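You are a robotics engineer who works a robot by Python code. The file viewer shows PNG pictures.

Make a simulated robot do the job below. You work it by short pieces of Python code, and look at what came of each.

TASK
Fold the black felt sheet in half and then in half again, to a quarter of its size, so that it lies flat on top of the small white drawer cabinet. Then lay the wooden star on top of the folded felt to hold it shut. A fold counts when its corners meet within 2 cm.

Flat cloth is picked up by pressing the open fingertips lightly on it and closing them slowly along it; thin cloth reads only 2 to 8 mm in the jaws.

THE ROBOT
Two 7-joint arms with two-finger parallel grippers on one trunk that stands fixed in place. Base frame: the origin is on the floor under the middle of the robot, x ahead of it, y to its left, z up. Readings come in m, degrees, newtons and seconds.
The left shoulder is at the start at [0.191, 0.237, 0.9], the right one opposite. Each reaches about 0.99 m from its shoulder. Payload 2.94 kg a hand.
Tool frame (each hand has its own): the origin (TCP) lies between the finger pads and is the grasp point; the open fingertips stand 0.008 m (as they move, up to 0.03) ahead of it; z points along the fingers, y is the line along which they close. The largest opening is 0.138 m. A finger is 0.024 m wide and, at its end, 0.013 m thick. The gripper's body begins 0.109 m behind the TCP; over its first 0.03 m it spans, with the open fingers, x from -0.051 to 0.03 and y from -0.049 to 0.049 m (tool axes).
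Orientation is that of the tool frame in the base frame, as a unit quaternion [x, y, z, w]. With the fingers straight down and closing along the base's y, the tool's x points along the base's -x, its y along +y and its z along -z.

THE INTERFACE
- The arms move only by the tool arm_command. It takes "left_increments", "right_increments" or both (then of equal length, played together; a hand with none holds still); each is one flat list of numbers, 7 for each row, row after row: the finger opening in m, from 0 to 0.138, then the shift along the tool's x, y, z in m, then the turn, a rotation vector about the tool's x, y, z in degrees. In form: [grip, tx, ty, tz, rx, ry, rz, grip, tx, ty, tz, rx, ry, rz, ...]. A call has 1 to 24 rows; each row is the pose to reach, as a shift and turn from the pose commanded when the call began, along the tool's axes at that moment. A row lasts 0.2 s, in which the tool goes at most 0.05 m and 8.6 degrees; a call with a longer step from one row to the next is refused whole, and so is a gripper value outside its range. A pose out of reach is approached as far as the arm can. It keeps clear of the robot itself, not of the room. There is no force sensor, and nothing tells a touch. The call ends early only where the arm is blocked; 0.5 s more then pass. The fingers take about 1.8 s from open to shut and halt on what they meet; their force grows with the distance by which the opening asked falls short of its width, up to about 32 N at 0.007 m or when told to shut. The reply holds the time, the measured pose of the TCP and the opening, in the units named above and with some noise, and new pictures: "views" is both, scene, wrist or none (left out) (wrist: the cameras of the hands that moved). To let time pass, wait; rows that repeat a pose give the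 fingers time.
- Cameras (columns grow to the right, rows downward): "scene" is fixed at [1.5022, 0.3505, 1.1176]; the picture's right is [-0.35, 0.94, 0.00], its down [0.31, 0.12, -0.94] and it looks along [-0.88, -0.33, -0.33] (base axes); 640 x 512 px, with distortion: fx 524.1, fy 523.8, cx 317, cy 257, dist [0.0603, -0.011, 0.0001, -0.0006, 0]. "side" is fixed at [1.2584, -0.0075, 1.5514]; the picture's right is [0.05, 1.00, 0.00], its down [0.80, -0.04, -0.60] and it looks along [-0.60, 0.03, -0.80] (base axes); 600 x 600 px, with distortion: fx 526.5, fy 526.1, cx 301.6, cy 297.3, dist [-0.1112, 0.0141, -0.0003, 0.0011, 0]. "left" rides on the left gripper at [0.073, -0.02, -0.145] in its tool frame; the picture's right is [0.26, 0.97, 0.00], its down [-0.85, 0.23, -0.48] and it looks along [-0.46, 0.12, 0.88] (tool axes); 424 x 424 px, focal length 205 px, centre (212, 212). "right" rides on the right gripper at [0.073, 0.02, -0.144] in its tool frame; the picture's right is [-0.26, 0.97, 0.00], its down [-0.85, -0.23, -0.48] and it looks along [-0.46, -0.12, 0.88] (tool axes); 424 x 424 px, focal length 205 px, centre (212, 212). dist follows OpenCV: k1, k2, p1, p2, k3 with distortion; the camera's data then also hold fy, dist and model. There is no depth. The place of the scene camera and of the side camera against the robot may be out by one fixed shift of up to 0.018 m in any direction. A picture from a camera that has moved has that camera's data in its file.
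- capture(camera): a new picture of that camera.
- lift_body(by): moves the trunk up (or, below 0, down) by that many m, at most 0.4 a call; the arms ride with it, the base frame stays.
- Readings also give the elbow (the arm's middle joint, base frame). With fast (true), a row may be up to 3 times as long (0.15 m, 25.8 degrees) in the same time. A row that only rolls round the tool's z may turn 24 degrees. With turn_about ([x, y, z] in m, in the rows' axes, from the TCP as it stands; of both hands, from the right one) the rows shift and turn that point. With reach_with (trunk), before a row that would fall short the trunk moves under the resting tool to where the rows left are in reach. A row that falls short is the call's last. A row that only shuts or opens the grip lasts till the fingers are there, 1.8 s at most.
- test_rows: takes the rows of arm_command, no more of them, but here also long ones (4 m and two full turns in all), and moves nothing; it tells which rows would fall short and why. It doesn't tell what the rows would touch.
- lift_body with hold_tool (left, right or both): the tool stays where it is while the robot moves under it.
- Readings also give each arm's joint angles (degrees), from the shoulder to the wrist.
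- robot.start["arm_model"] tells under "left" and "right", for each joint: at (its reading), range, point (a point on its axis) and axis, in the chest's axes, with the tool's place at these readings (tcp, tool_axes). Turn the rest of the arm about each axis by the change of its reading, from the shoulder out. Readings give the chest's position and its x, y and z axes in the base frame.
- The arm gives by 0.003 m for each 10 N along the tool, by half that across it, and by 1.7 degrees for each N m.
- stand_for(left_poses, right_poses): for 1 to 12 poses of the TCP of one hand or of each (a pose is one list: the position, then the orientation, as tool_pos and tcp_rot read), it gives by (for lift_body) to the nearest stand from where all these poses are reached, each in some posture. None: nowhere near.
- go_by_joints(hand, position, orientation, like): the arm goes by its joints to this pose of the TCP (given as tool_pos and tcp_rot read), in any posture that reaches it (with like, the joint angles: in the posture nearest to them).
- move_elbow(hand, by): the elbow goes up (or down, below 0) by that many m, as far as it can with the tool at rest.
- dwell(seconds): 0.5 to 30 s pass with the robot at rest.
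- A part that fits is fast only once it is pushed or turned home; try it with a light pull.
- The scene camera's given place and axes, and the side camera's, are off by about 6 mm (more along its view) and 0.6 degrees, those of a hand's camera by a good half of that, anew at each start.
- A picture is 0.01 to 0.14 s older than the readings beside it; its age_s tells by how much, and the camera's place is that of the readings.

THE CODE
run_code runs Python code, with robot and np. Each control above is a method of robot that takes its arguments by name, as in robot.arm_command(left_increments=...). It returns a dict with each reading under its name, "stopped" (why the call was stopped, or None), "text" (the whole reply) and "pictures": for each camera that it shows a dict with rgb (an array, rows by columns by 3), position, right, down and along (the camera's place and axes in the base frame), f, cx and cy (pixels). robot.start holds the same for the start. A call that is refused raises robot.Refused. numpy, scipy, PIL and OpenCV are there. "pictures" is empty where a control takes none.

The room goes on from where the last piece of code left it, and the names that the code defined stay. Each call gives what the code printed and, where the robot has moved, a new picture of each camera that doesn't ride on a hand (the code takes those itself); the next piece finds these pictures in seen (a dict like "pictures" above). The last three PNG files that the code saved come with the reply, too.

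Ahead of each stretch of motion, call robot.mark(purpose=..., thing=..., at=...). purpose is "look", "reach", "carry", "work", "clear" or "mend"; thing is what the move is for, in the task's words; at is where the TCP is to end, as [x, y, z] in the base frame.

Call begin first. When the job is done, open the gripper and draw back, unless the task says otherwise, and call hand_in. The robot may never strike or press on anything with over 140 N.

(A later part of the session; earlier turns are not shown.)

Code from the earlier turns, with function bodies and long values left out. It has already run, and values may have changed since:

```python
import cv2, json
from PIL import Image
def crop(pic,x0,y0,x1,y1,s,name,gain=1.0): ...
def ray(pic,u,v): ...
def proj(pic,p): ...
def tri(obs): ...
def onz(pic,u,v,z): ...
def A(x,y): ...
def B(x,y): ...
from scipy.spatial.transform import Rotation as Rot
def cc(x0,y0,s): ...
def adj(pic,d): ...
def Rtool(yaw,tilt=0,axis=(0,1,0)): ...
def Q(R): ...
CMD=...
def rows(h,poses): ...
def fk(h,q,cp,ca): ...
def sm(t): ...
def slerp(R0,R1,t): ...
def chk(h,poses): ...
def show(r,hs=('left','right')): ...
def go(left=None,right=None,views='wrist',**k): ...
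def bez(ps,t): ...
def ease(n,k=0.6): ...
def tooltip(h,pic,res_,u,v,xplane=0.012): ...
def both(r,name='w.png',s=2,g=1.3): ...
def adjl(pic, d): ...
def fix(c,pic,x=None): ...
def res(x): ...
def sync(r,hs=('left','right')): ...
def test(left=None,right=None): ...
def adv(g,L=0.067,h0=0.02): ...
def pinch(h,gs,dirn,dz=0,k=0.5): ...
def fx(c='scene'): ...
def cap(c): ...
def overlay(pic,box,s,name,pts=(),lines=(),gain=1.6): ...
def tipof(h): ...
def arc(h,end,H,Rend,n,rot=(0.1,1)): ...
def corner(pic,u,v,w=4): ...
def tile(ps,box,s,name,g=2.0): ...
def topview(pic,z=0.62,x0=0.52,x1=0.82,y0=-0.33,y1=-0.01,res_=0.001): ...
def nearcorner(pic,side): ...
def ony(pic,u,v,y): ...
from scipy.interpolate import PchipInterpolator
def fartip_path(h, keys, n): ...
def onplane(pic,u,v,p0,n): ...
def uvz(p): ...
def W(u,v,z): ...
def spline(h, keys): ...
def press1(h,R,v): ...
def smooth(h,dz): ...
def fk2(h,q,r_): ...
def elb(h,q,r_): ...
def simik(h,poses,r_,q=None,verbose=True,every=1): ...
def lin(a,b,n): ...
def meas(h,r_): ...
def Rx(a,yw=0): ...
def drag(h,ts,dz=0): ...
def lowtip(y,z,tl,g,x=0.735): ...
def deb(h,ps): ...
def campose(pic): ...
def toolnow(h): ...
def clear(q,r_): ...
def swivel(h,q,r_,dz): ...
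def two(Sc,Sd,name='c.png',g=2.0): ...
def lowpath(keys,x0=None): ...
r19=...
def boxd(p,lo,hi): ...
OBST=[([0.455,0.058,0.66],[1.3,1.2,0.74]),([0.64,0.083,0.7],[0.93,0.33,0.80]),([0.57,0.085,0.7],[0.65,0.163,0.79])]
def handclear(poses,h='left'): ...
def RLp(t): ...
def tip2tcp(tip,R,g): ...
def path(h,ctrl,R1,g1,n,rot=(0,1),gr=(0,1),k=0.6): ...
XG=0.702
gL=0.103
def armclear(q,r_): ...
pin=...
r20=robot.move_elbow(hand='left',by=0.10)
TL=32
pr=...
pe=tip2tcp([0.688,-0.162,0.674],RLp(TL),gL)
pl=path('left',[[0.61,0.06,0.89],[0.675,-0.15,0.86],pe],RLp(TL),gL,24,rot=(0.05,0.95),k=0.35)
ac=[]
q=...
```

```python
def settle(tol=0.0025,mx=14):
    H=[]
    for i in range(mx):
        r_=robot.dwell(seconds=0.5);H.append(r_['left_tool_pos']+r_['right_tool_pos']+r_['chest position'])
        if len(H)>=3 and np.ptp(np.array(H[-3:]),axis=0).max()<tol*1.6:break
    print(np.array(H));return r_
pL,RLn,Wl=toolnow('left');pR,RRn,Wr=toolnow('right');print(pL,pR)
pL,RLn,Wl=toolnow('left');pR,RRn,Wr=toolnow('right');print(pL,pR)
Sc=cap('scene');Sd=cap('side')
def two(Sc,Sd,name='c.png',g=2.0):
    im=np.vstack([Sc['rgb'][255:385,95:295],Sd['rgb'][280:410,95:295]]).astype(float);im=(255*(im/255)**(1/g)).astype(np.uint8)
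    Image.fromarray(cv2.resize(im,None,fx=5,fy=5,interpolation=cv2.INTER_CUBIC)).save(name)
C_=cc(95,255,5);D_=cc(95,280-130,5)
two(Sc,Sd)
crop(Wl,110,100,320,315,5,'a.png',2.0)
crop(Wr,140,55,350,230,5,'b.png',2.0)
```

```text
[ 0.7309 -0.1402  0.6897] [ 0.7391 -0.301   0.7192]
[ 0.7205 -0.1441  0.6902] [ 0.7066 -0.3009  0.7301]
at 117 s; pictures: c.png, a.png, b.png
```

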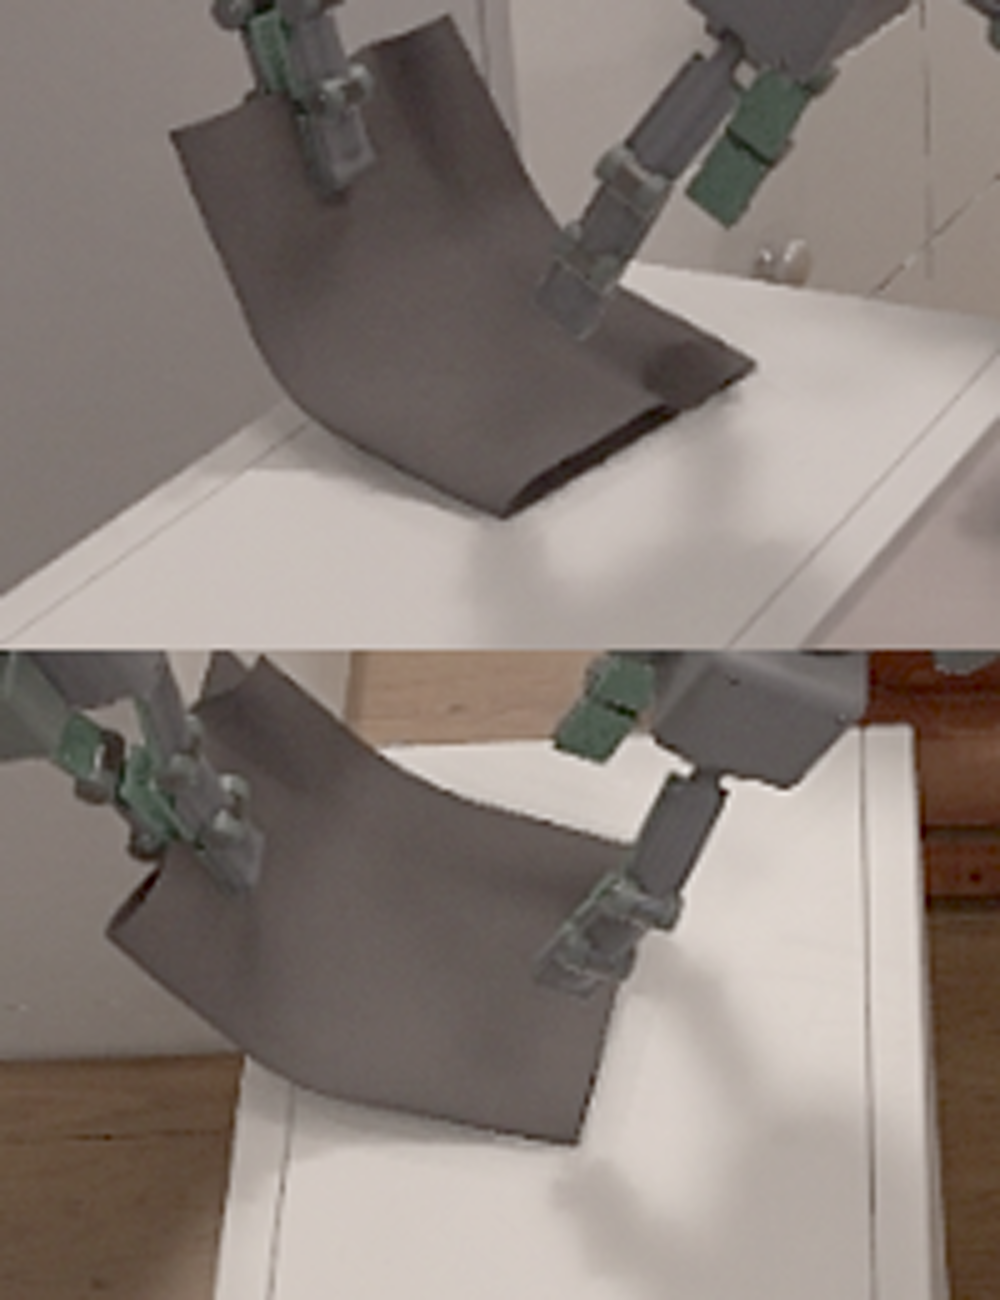

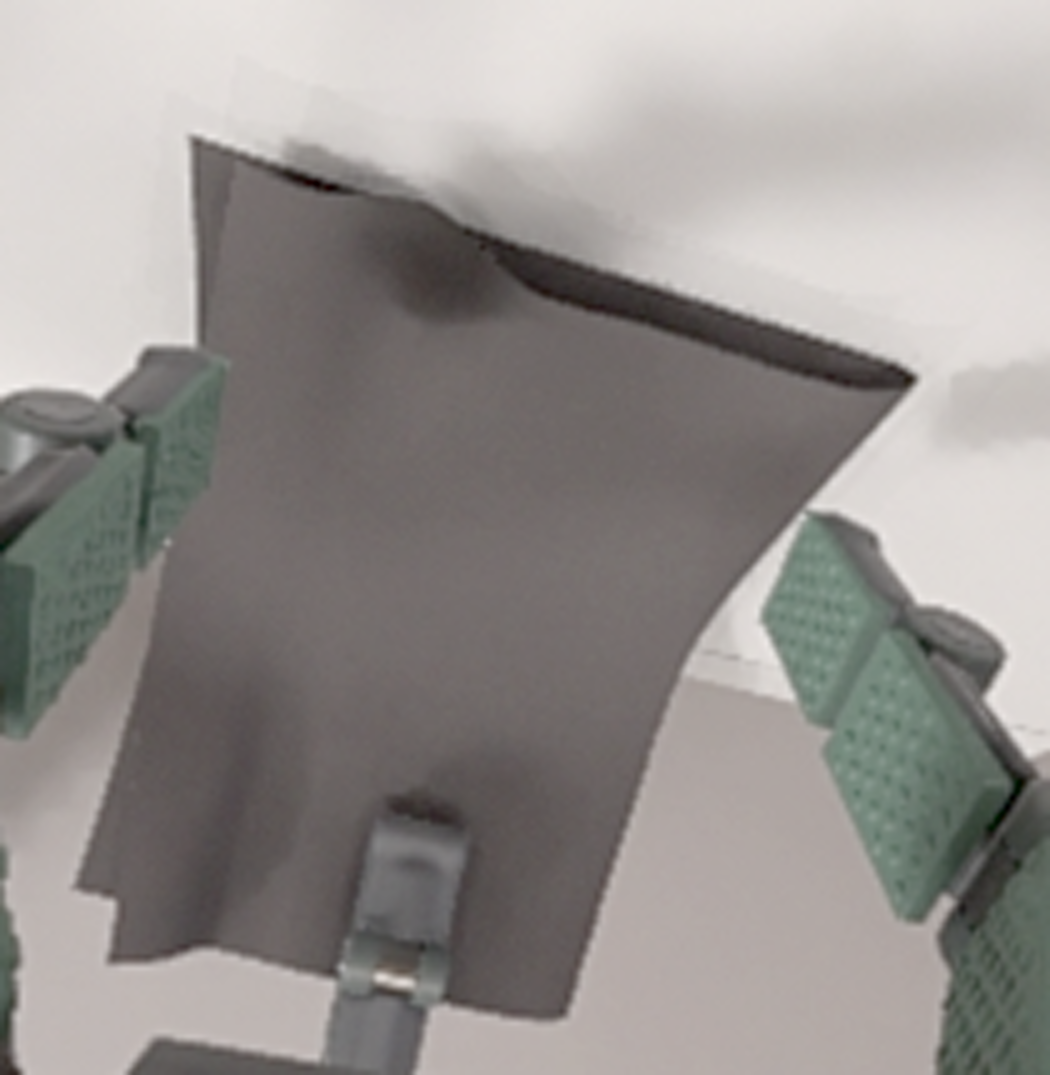

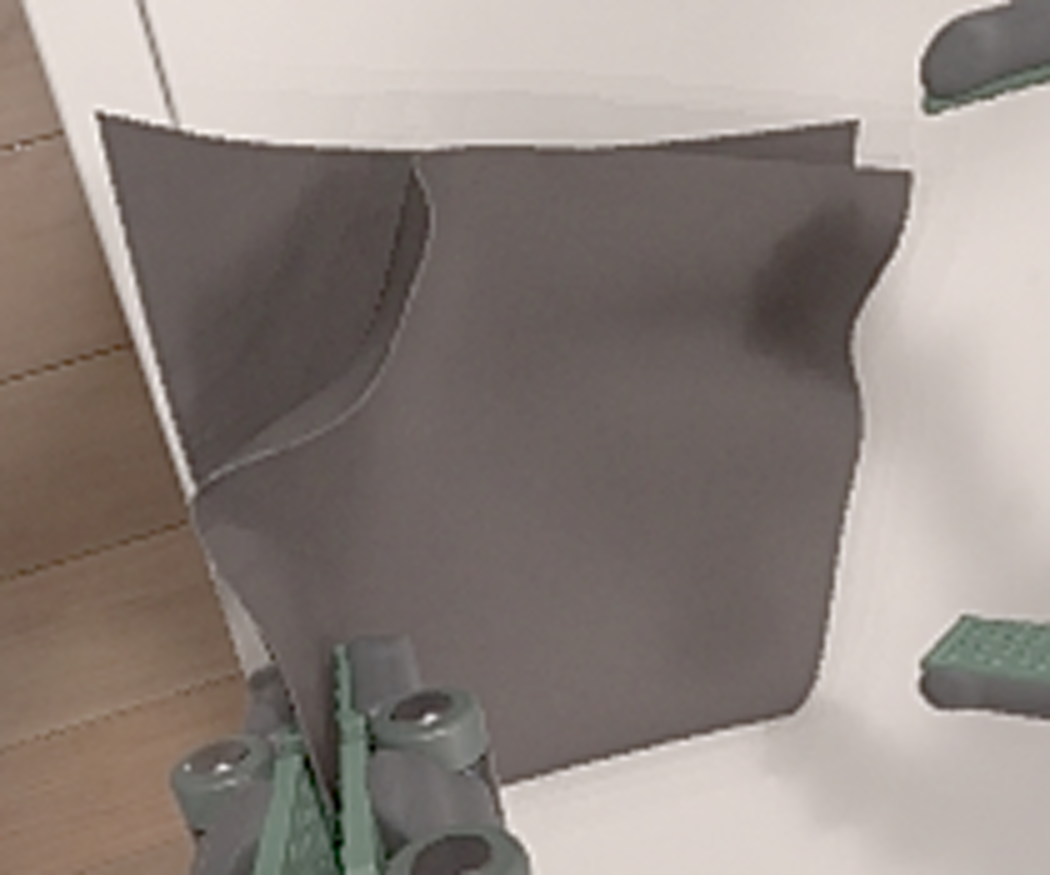

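```python
def watch(n,dt=0.5):
    for i in range(n):
        r_=robot.dwell(seconds=dt)
        print(r_['clock'],r_['chest position'],round(np.degrees(np.arcsin(r_['chest axes'][2][0])),2),np.round((np.array(r_['right_tool_pos'])-CMD['right'][0])*1000),np.round((np.array(r_['left_tool_pos'])-CMD['left'][0])*1000),r_['right_grip_width'])
    return r_
r22=watch(14)
```

```text
119.9 [0.1608, -0.0008, 0.9967] 18.83 [-42.  -1.  10.] [-39.  -8.  18.] 0.0027
120.5 [0.088, -0.0004, 0.9951] 14.47 [-30.  13.   8.] [-31.  -7.  15.] 0.0027
121.2 [0.1581, -0.0005, 0.9972] 18.68 [ 25.  -6. -11.] [26.  2. -7.] 0.0027
121.9 [0.217, -0.0005, 0.995] 22.16 [ 49.   4. -11.] [52. 13. -8.] 0.0027
122.5 [0.1595, -0.001, 0.9976] 18.72 [-43.   0.  13.] [-42. -10.  21.] 0.0027
123.2 [0.0933, -0.0003, 0.9949] 14.9 [-17.   7.   1.] [-17.  -5.   7.] 0.0027
123.8 [0.1781, -0.0013, 0.997] 19.82 [ 50. -27.  -5.] [66. 15. -6.] 0.0027
124.5 [0.2036, 0.0001, 0.9953] 21.33 [16.  3.  4.] [15.  6.  7.] 0.0027
125.2 [0.1195, -0.0005, 0.9973] 16.37 [-66.   5.  13.] [-65. -17.  23.] 0.0027
125.8 [0.1325, 0.0003, 0.9956] 17.12 [ 16.   3. -13.] [15.  0. -9.] 0.0022
126.5 [0.2161, 0.0018, 0.9965] 22.05 [ 64.   2. -17.] [ 75.  21. -12.] 0.0027
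127.2 [0.1632, -0.0005, 0.9974] 19.0 [-42.  -1.  13.] [-42.  -9.  20.] 0.0026
127.8 [0.0928, 0.0018, 0.9939] 14.88 [-23.  13.   0.] [-26.  -7.   7.] 0.0026
128.5 [0.1859, -0.0007, 0.9986] 20.24 [ 60. -28. -10.] [78. 19. -7.] 0.0026
at 129 s; pictures: scene, side
```

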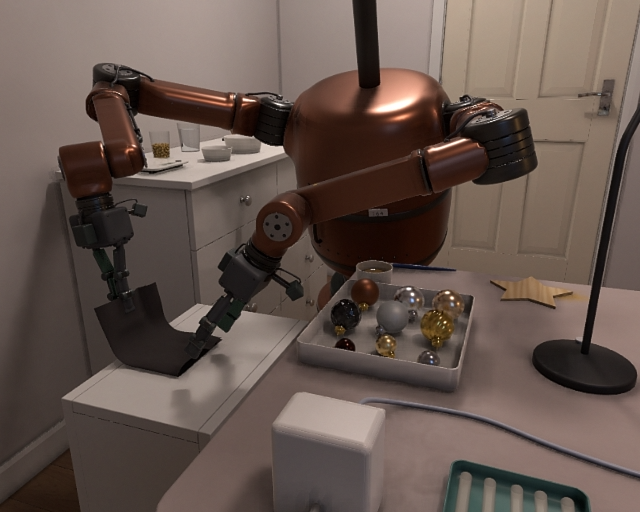

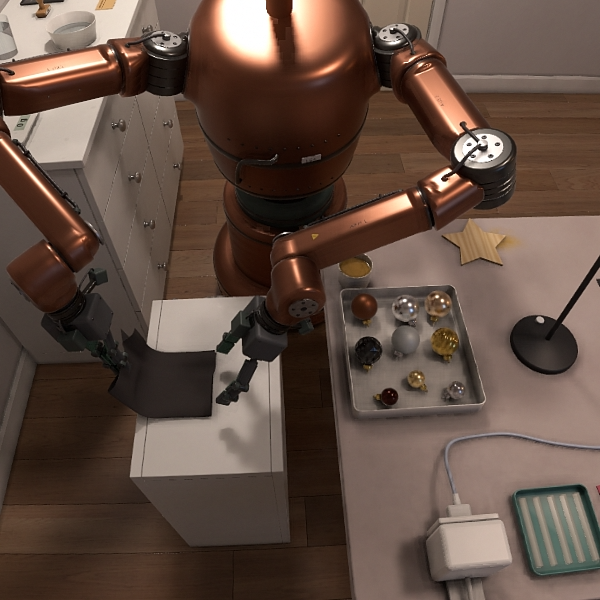

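```python
robot.mark(purpose="mend",thing="lower the trunk to stop its rocking",at=[0.702,-0.303,0.727])
p0,R0,g0=CMD['left']
pl=[(p0+np.array([0,-0.002,0.016])*i,R0,g0) for i in range(1,5)]
r23=go(pl,None,views=None)
def clr(r_):
    a,b=clear(r_['right_joint angles'],r_),armclear(r_['left_joint angles'],r_)
    print(r_['clock'],'chest',r_['chest position'],'clear R',round(a,3),'L',round(b,3),r_['right_joint angles'],r_['left_joint angles'],r_['right_tool_pos'],r_['left_tool_pos'],r_['trunk travel left (down, up)'],r_['stopped']);return a,b
r24=robot.lift_body(by=-0.06,hold_tool='both');a,b=clr(r24);print(r24['text'])
if a>0.135 and b>0.08 and not r24['stopped']:
    r24=robot.lift_body(by=-0.06,hold_tool='both');a,b=clr(r24)
r25=watch(5)
```

```text
t 130.3 stopped None
left [ 0.705  -0.16    0.7476] err mm [17.  -1.7 -9.2] rot err [-0.34  0.89  0.17] grip 0.1027 q [107.8, 36.3, -84.9, 94.3, 102.1, -47.4, -12.9] elbow [0.5062, 0.2927, 1.0551]
132.5 chest [0.128, 0.0002, 0.9371] clear R 0.149 L 0.135 [112.2, 80.6, -92.2, 103.6, 112.6, -71.1, 42.2] [114.5, 39.3, -81.2, 96.2, 105.2, -52.4, -11.7] [0.7052, -0.301, 0.7234] [0.6899, -0.1598, 0.7571] [-0.105, 0.629] None
clock: 132.5
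left_tool_pos: [0.6899, -0.1598, 0.7571]
left_tcp_rot: [0.681, 0.678, -0.196, 0.197]
left_grip_width: 0.1027
left_joint angles: [114.5, 39.3, -81.2, 96.2, 105.2, -52.4, -11.7]
left_elbow: [0.5302, 0.3005, 1.016]
right_tool_pos: [0.7052, -0.301, 0.7234]
right_tcp_rot: [-0.001, 0.994, 0.105, -0.006]
right_grip_width: 0.0024
right_joint angles: [112.2, 80.6, -92.2, 103.6, 112.6, -71.1, 42.2]
right_elbow: [0.3886, -0.5236, 1.0488]
trunk travel left (down, up): [-0.105, 0.629]
chest position: [0.128, 0.0002, 0.9371]
chest axes: [[0.9419, 0.0001, -0.3359], [0.0001, 1.0, 0.0006], [0.3359, -0.0006, 0.9419]]
the left hand was carried 0.044 m aside
the right hand was carried 0.041 m aside
134.5 chest [0.2055, -0.0001, 0.8719] clear R 0.083 L 0.106 [125.5, 97.6, -85.6, 123.2, 114.8, -79.0, 50.4] [127.7, 47.0, -76.6, 115.2, 101.8, -56.5, 7.0] [0.6819, -0.3047, 0.7271] [0.6617, -0.1594, 0.7594] [-0.045, 0.689] None
135.1 [0.256, 0.0009, 0.8675] 31.47 [ 40.   6. -12.] [52.  3.  1.] 0.0029
135.8 [0.2234, 0.0007, 0.871] 29.31 [-28.  -2.   8.] [-34.  -0.   7.] 0.0029
136.4 [0.2127, 0.0, 0.8733] 28.5 [-7. -1. -4.] [-7. -1. -0.] 0.0029
137.1 [0.2591, 0.0003, 0.8698] 31.63 [34.  8. -7.] [46.  2.  7.] 0.0023
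137.8 [0.2156, -0.0021, 0.8764] 28.61 [-27.  -3.   4.] [-33.  -1.   4.] 0.0029
at 138 s; pictures: scene, side
```

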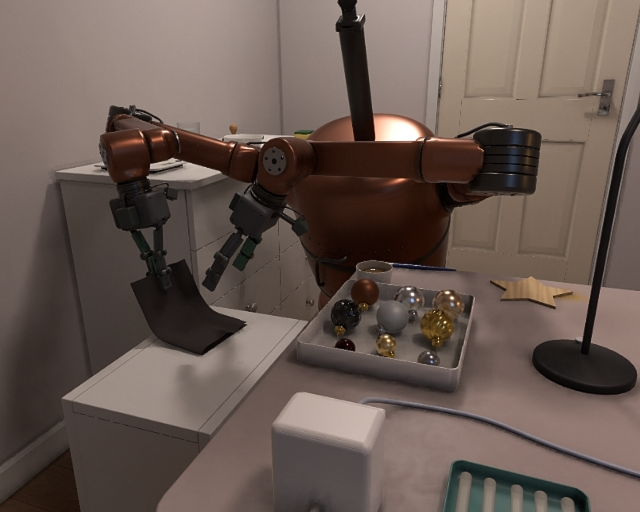

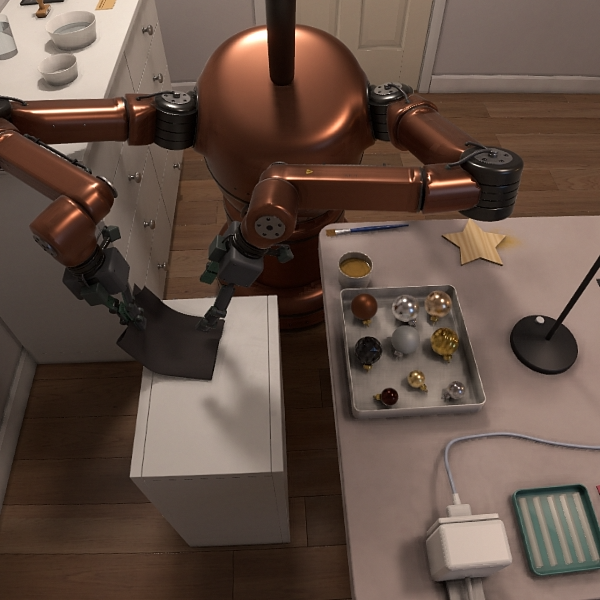

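```python
def watch(n,dt=0.5):
    LOG=[]
    for i in range(n):
        r_=robot.dwell(seconds=dt);LOG.append(r_)
        print(r_['clock'],r_['chest position'],np.round((np.array(r_['right_tool_pos'])-CMD['right'][0])*1000),np.round((np.array(r_['left_tool_pos'])-CMD['left'][0])*1000),r_['right_grip_width'],round(clear(r_['right_joint angles'],r_),3),r_['right_joint angles'][3])
    return r_
r25=watch(9)
```

```text
141.2 [0.2225, 0.0004, 0.8735] [-20.  -2.   1.] [-26.  -1.   2.] 0.0029 0.08 126.5
141.9 [0.2519, 0.0003, 0.8725] [ 25.   5. -11.] [32.  1.  0.] 0.0027 0.079 123.5
142.6 [0.2312, 0.0001, 0.8734] [-19.  -1.   4.] [-21.  -0.   6.] 0.0028 0.08 128.1
143.2 [0.2414, -0.0012, 0.8705] [ 8.  0. -6.] [10. -0.  1.] 0.0028 0.078 124.6
143.9 [0.2395, -0.0008, 0.8712] [-7.  0.  4.] [-7.  0. 11.] 0.0025 0.077 128.2
144.5 [0.2398, -0.0006, 0.871] [ 1.  2. -5.] [ 2. -1.  2.] 0.0025 0.078 125.9
145.2 [0.2424, -0.0004, 0.8711] [-4.  1.  4.] [-6. -2. 10.] 0.0025 0.077 128.0
145.8 [0.2476, -0.0009, 0.8707] [ 5.  1. -5.] [ 6. -0.  2.] 0.0029 0.076 126.6
146.5 [0.243, -0.0016, 0.8715] [-8.  1.  2.] [-8. -1.  5.] 0.0024 0.077 128.1
at 147 s; pictures: scene, side
```

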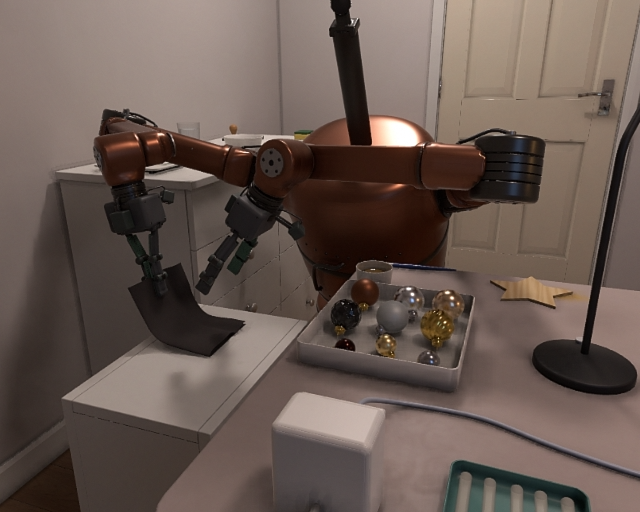

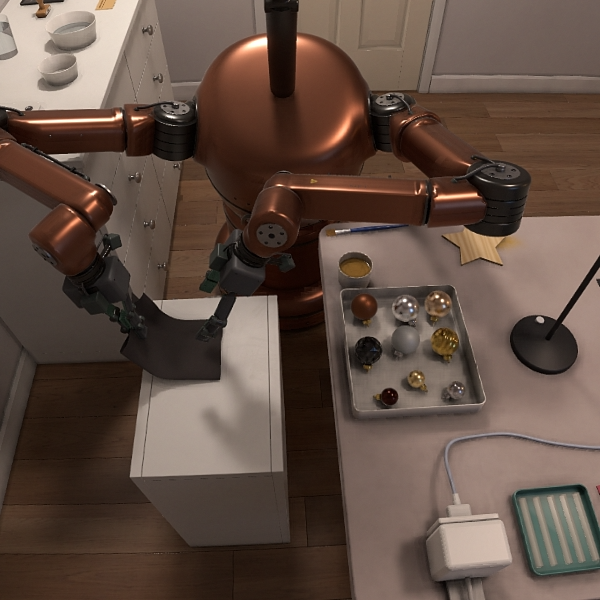

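```python
r25=watch(4)
pL,RLn,Wl=toolnow('left');pR,RRn,Wr=toolnow('right');print(pL,pR,CMD['left'][0],CMD['right'][0])
Sc=cap('scene');Sd=cap('side');two(Sc,Sd)
crop(Wl,110,80,320,295,5,'a.png',2.0)
crop(Wr,140,55,350,230,5,'b.png',2.0)
pin=(tip2tcp([0.688,-0.16,0.622],RLp(TL),gL),RLp(TL),gL)
q=simik('left',lin(meas('left',r25),pin,6),r25,verbose=False);print('left',np.round(q),armclear(q,r25),np.round(fk2('left',q,r25)[2][3:6],3))
ks=[meas('right',r25),lowtip(-0.25,0.70,8,0,.70)[:2],lowtip(-0.19,0.63,6,0,.70)[:2],lowtip(-0.19,0.626,18,0.05,.70)[:2],(np.array([0.73,-0.25,0.70]),Rx(3)),(np.array([0.73,-0.25,0.655]),Rx(3))]
q=np.array(r25['right_joint angles'])
for u,v in zip(ks,ks[1:]):
    q=simik('right',lin(u,v,5),r25,q,verbose=False);print('  ',np.round(v[0],3),np.round(q),round(clear(q,r25),3))
```

```text
149.9 [0.2472, -0.0006, 0.8728] [ 0.  2. -0.] [-0.  1.  6.] 0.0024 0.078 127.9
150.6 [0.2476, -0.0006, 0.8728] [ 0.  2. -1.] [ 0. -0.  5.] 0.0029 0.078 127.9
151.3 [0.2476, -0.0006, 0.8728] [ 0.  2. -1.] [ 0. -0.  5.] 0.0029 0.078 127.9
151.9 [0.2476, -0.0006, 0.8728] [ 0.  2. -1.] [ 0. -0.  5.] 0.0026 0.078 127.9
[ 0.6901 -0.1599  0.7614] [ 0.7039 -0.3011  0.7266] [ 0.688  -0.1583  0.7568] [ 0.702  -0.3031  0.7266]
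left [120.  47. -85. 122.  83. -48.  14.] 0.01932759065263178 [[ 0.657  0.342  0.912]
 [ 0.668  0.229  0.892]
 [ 0.688 -0.012  0.859]]
   [ 0.7   -0.254  0.727] [128.  94. -82. 131. 112. -80.  64.] 0.087
   [ 0.7   -0.193  0.657] [123.  84. -86. 134. 101. -74.  75.] 0.099
   [ 0.7   -0.175  0.662] [120.  88. -84. 134. 106. -64.  69.] 0.087
   [ 0.73 -0.25  0.7 ] [126.  88. -84. 127. 106. -82.  66.] 0.096
   [ 0.73  -0.25   0.655] [122.  87. -87. 128. 101. -77.  67.] 0.092
at 153 s; pictures: scene, side, c.png, a.png, b.png
```

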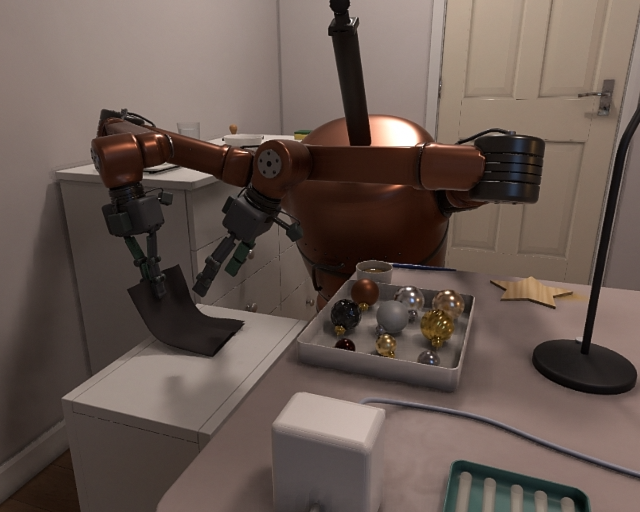

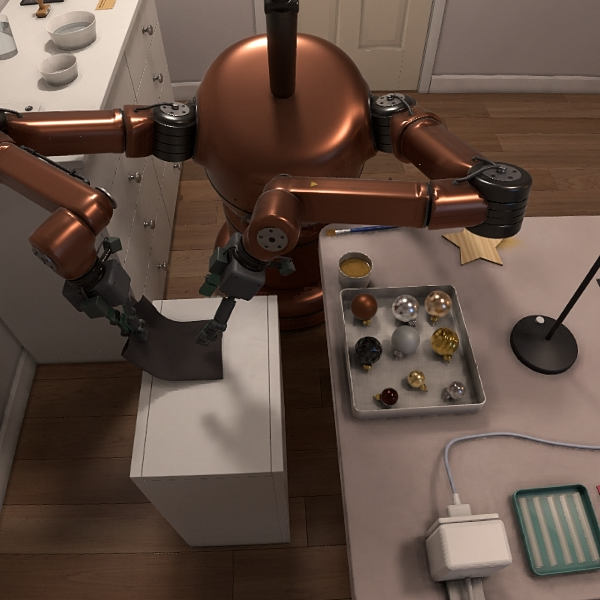

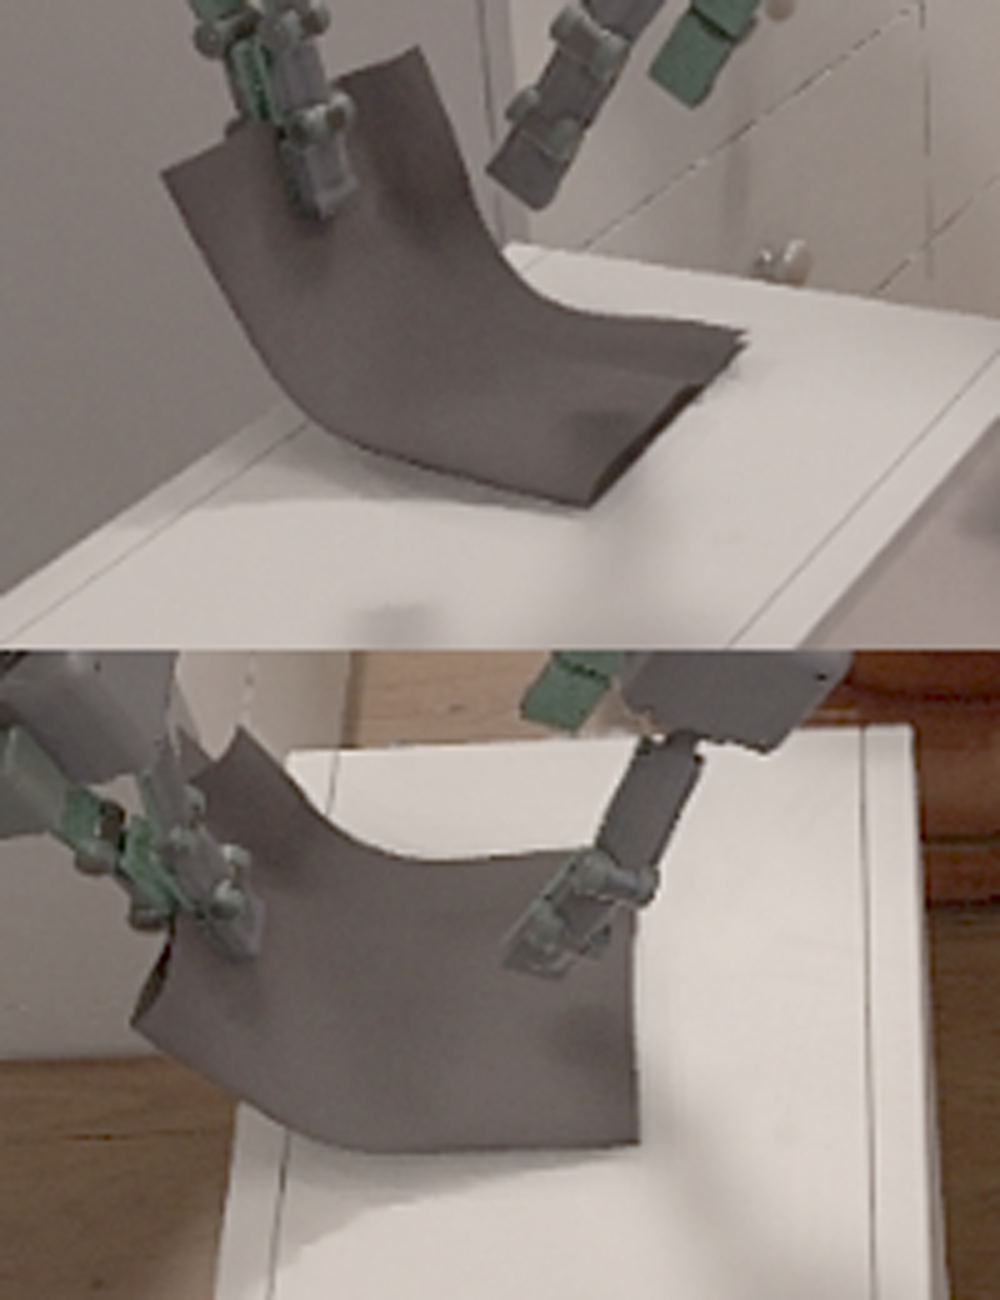

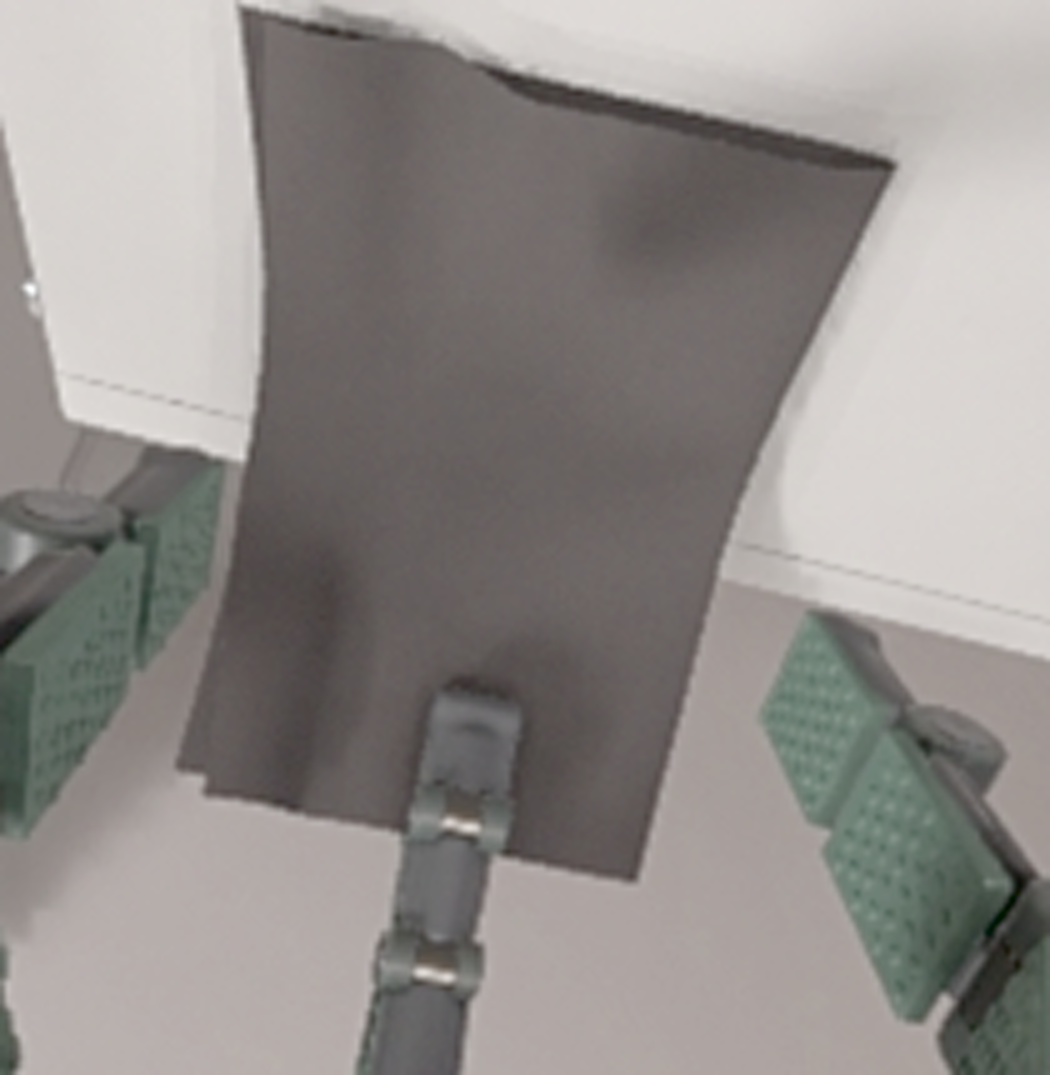

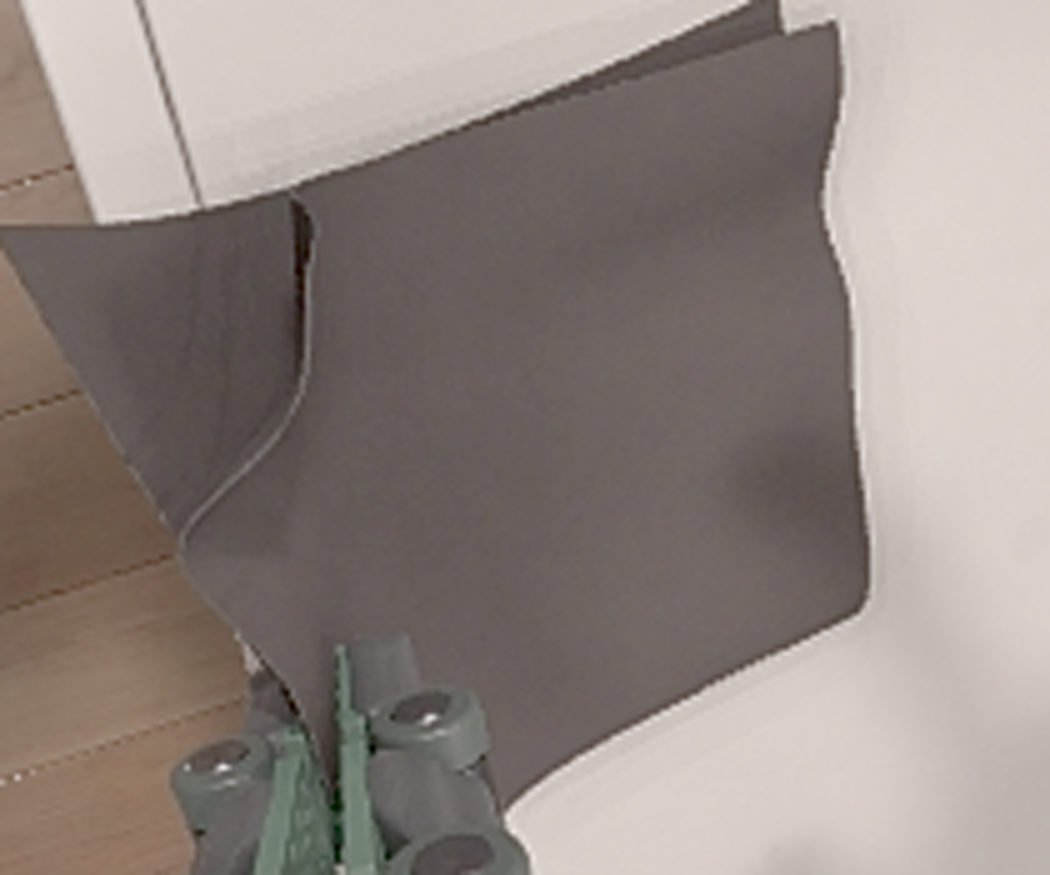

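```python
a5=cc(110,80,5)
nl=onz(Wl,*a5(238,6),.62);cl2=onz(Wl,*a5(897,163),.622);print(nl,cl2,onz(Sd,*D_(640,1143),.622))
print('grasp',*tri([(Wl,*a5(476,690)),(Sc,*C_(332,212))]))
print('B right corner',*tri([(Wl,*a5(175,769)),(Wr,139.5,100)]),'crease R',*tri([(Wl,*a5(638,883)),(Sc,*C_(162,176)),(Sd,*D_(131,1023))]))
sync(r25)
eu=(cl2-nl);eu[2]=0;eu/=np.linalg.norm(eu);ev=np.array([-eu[1],eu[0],0]);yw=np.degrees(np.arctan2(eu[1],eu[0]));print(yw)
def RLp(t,yw=0): return Rot.from_euler('z',yw,degrees=True).as_matrix()@Rtool(-90,-t,(1,0,0))
def E(u,d,z): return np.array([*(nl+eu*u-ev*d)[:2],z])
Rp=RLp(TL,yw);pe=tip2tcp(E(0.072,0.018,0.6268),Rp,gL)
pl=path('left',[pe+[0,0,0.03],pe+[0,0,0.012],pe],Rp,gL,12)
print(pe,handclear(pl))
if abs(yw)<5 and handclear(pl)>0.02 and test(pl,None):
    robot.mark(purpose="work",thing="black felt sheet: pin its left edge",at=[float(v) for v in pe])
    r26=go(pl,None);show(r26,['right']);clr(r26)
    Wl=cap('left');Wr=cap('right');Sc=cap('scene');Sd=cap('side');two(Sc,Sd);both({'pictures':{'left':Wl,'right':Wr}},g=1.8)
```

```text
[ 0.6108 -0.1567  0.62  ] [ 0.76   -0.1462  0.622 ] [ 0.7567 -0.144   0.622 ]
grasp [ 0.7018 -0.2884  0.7   ] [np.float64(0.00028973067846885893), np.float64(0.00028973067846884044)]
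B right corner [ 0.6197 -0.3198  0.7316] [np.float64(0.00029608371182405385), np.float64(0.0002960837118241278)] crease R [ 0.7635 -0.3155  0.7387] [np.float64(0.0014824130498359775), np.float64(0.0024247008480896117), np.float64(0.0020090489411751754)]
4.04816881942749
[ 0.6831 -0.1579  0.6456] 0.05193186655477038
L [np.float64(0.016649197789303825), np.float64(0.4557146614551116)]
every row is in reach
t 158.9 stopped None
left [ 0.6847 -0.1581  0.6467] err mm [ 1.6 -0.2  1.1] rot err [-0.2  -0.11 -0.31] grip 0.1031 q [119.2, 45.9, -83.7, 122.8, 78.0, -50.3, 21.9] elbow [0.5539, 0.3383, 0.9556]
t 158.9 stopped None
right [ 0.6997 -0.3017  0.7249] err mm [-2.7 -0.4 -1. ] rot err [0. 0. 0.] grip 0.0026 q [126.0, 101.3, -82.6, 127.9, 114.9, -78.7, 53.4] elbow [0.3053, -0.5758, 1.0082]
158.9 chest [0.2469, 0.0003, 0.8735] clear R 0.078 L 0.023 [126.0, 101.3, -82.6, 127.9, 114.9, -78.7, 53.4] [119.2, 45.9, -83.7, 122.8, 78.0, -50.3, 21.9] [0.6997, -0.3017, 0.7249] [0.6847, -0.1581, 0.6467] [-0.045, 0.689] None
at 160 s; pictures: scene, side, c.png, w.png
```

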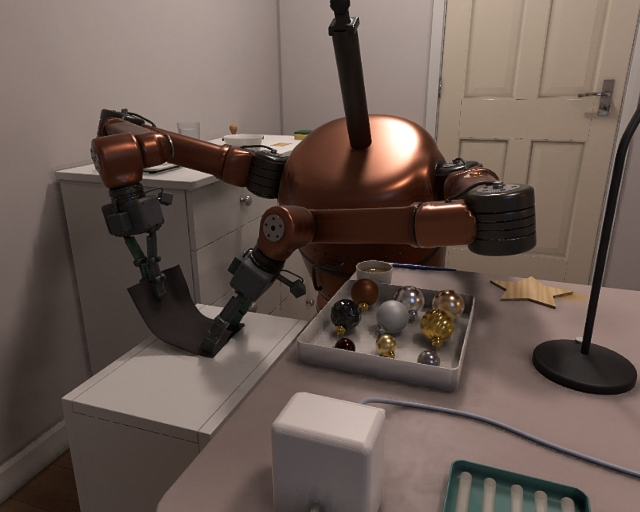

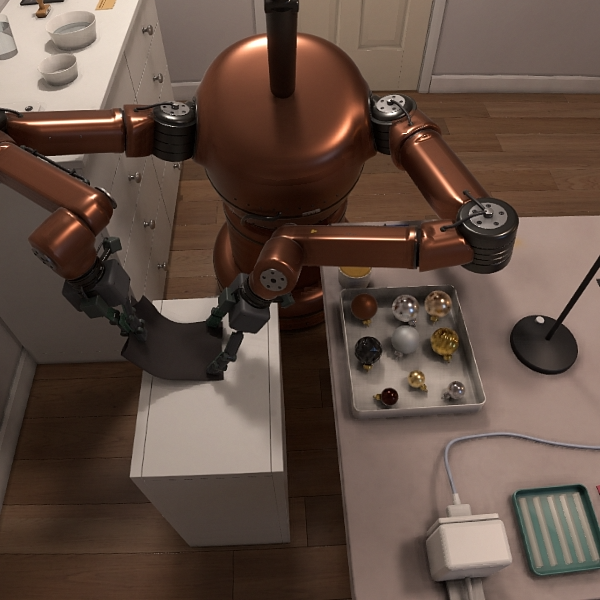

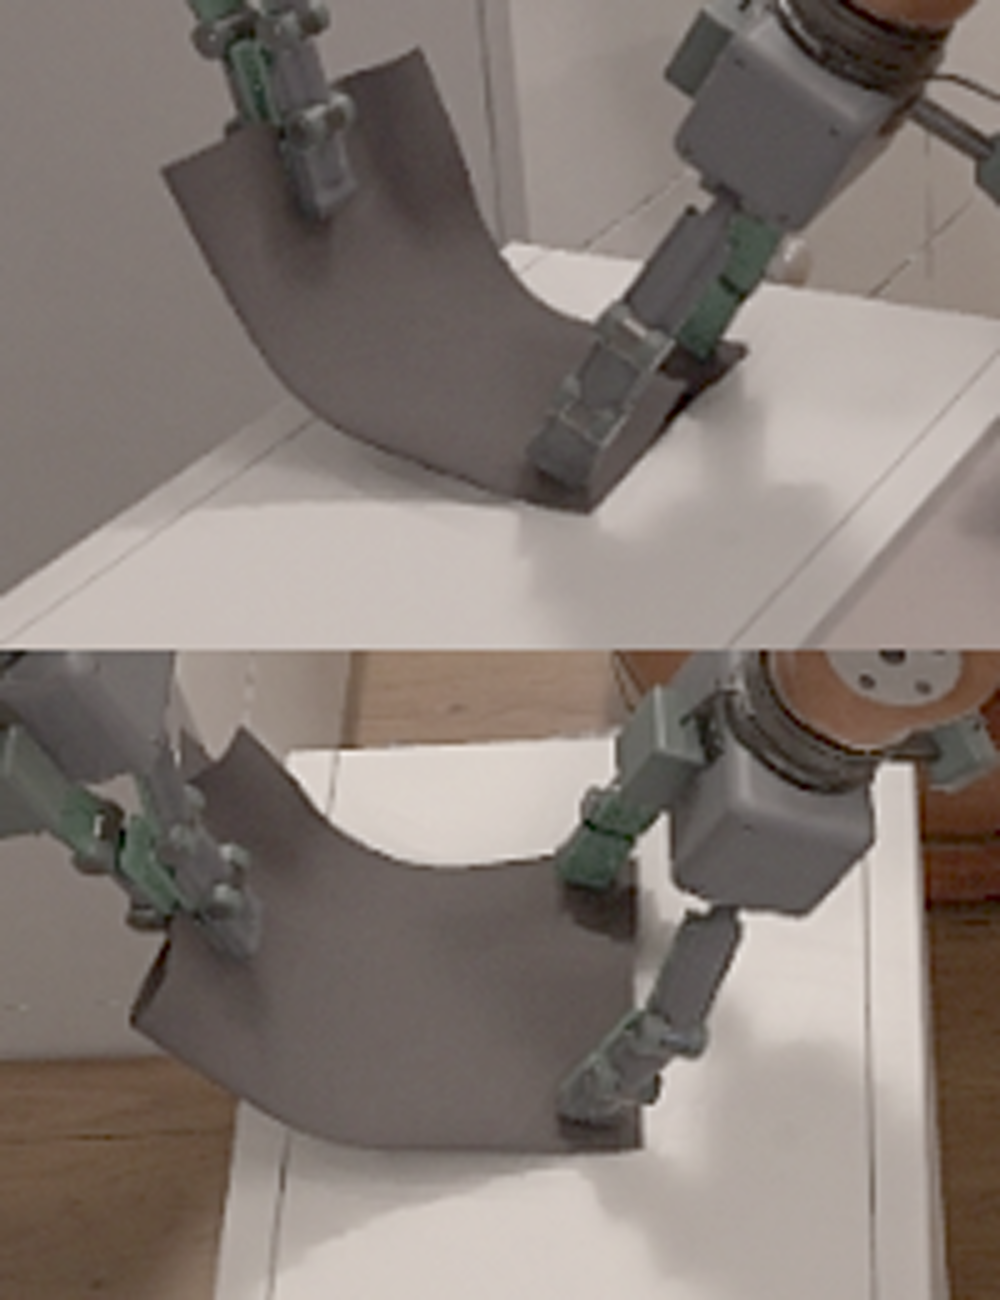

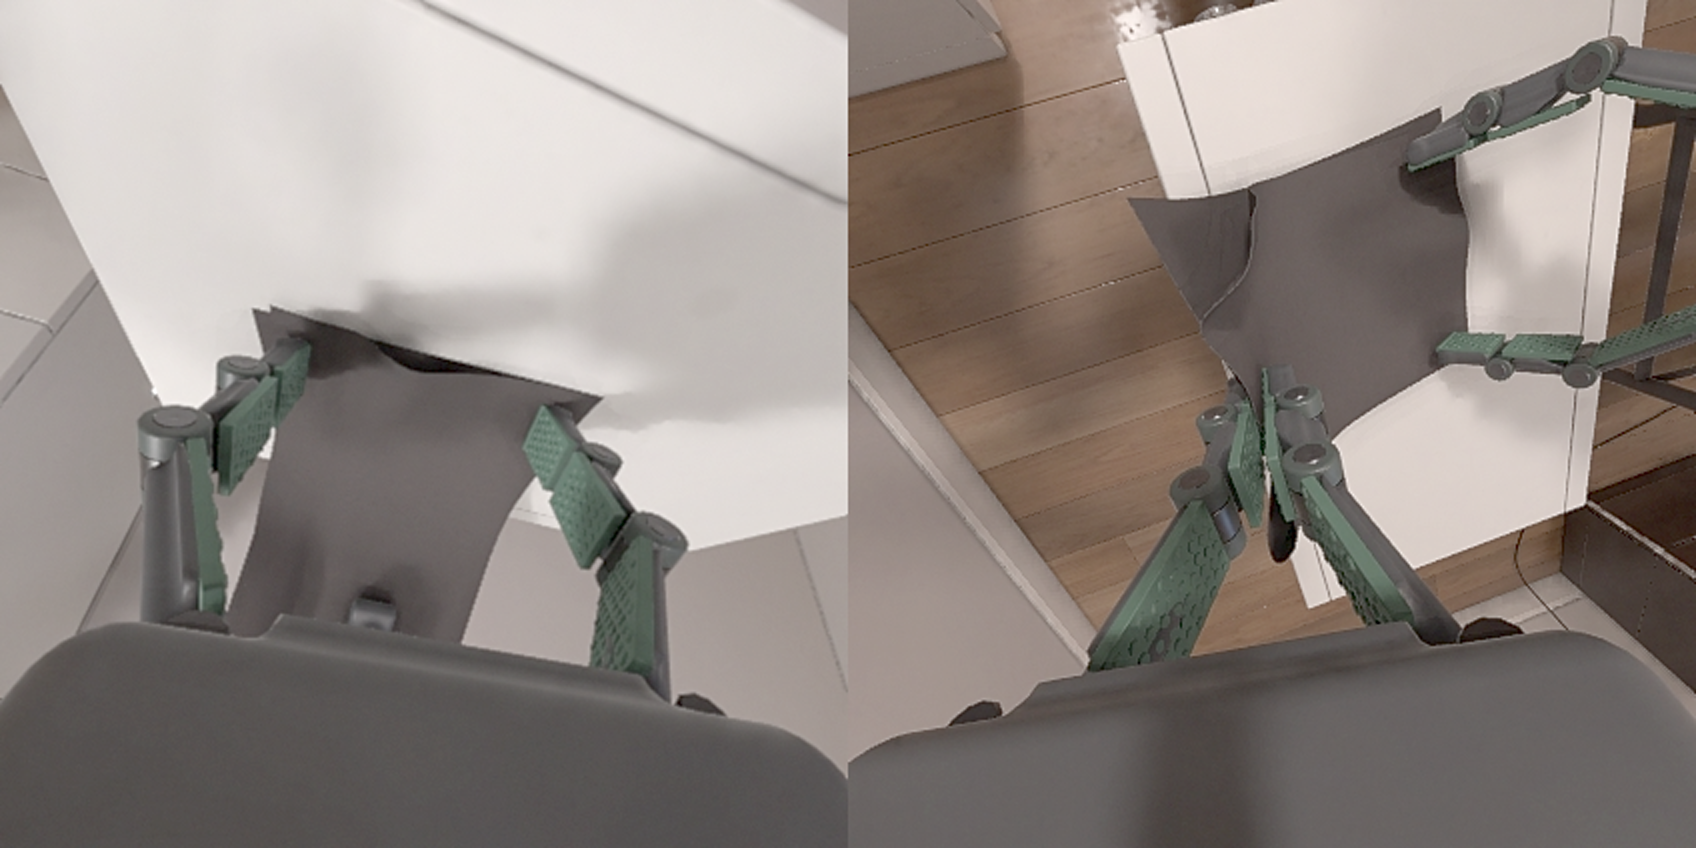

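```python
def Rr(tl,y_): return Rot.from_euler('z',y_,degrees=True).as_matrix()@Rx(tl)
def rpath(keys):
    # keys: row, u, d, z of the right hand's inner (lower) pad tip, tilt, yaw, opening
    p,R,g=CMD['right'];t0=p+R[:,2]*adv(max(g,.003))-R[:,1]*g/2
    y0=np.degrees(np.arctan2(-R[1,0],-R[0,0]));Rl=Rot.from_euler('z',-y0,degrees=True).as_matrix()@R
    K=np.array([(0,(t0-nl)@eu,-(t0-nl)@ev,t0[2],np.degrees(np.arctan2(Rl[1,2],-Rl[2,2])),y0,g)]+list(keys),float)
    print('from',K[0]);f=PchipInterpolator(K[:,0],K[:,1:]);o=[];gp=g
    for i in range(1,int(K[-1,0])+1):
        u,d,z,tl,y_,g=f(i)
        if abs(g-gp)<.0031: g=gp
        gp=g;R=Rr(tl,y_);o.append((E(u,d,z)+R[:,1]*g/2-R[:,2]*adv(g),R,float(g)))
    return o
CMD['right'][2]=0.001
pr=rpath([(3,0.081,0.147,0.699,12,0.5,.001),(9,0.083,0.110,0.699,8,2,.001),(14,0.085,0.075,0.686,5,3.5,.001),(19,0.085,0.048,0.661,5,yw,.001),(23,0.085,0.038,0.640,5,yw,.001)])
p0,R0,g0=CMD['left'];pl=[(p0-[0,0,0.003*min(1,(i+1)/2)],R0,g0) for i in range(len(pr))]
q=simik('right',pr,r26,every=30);print(clear(q,r26))
if test(pl,pr):
    robot.mark(purpose="work",thing="black felt sheet: second fold",at=[float(v) for v in pr[-1][0]])
    r27=go(pl,pr);clr(r27)
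    Wl=cap('left');Wr=cap('right');Sc=cap('scene');Sd=cap('side');two(Sc,Sd);both({'pictures':{'left':Wl,'right':Wr}},g=1.8)
```

```text
from [ 0.      0.0817  0.1455  0.699  12.0609 -0.2642  0.001 ]
0 [ 0.702 -0.302  0.726] [126. 101. -83. 127. 115. -79.  53.] elbow [ 0.307 -0.576  1.008] 
22 [ 0.698 -0.19   0.667] [124.  83. -85. 133. 103. -76.  72.] elbow [ 0.419 -0.551  1.012] 
0.10116445367239747
L [np.float64(0.0015000000000000568), 0]
R [np.float64(0.008540831453408396), np.float64(0.8987828531474917)]
every row is in reach
t 169.0 stopped None
left [ 0.6864 -0.1574  0.6458] err mm [3.3 0.5 3.2] rot err [-0.36 -0.08 -0.15] grip 0.1036 q [119.2, 45.9, -84.3, 122.4, 78.0, -49.6, 21.6] elbow [0.5508, 0.334, 0.9586]
right [ 0.6986 -0.1915  0.6672] err mm [ 0.2 -1.   0.2] rot err [-0.31  0.38  0.22] grip 0.0026 q [125.0, 82.6, -86.7, 132.8, 102.7, -75.8, 71.6] elbow [0.4126, -0.519, 1.0129]
169.0 chest [0.2461, -0.0005, 0.8738] clear R 0.105 L 0.022 [125.0, 82.6, -86.7, 132.8, 102.7, -75.8, 71.6] [119.2, 45.9, -84.3, 122.4, 78.0, -49.6, 21.6] [0.6986, -0.1915, 0.6672] [0.6864, -0.1574, 0.6458] [-0.045, 0.689] None
at 169 s; pictures: scene, side, c.png, w.png
```

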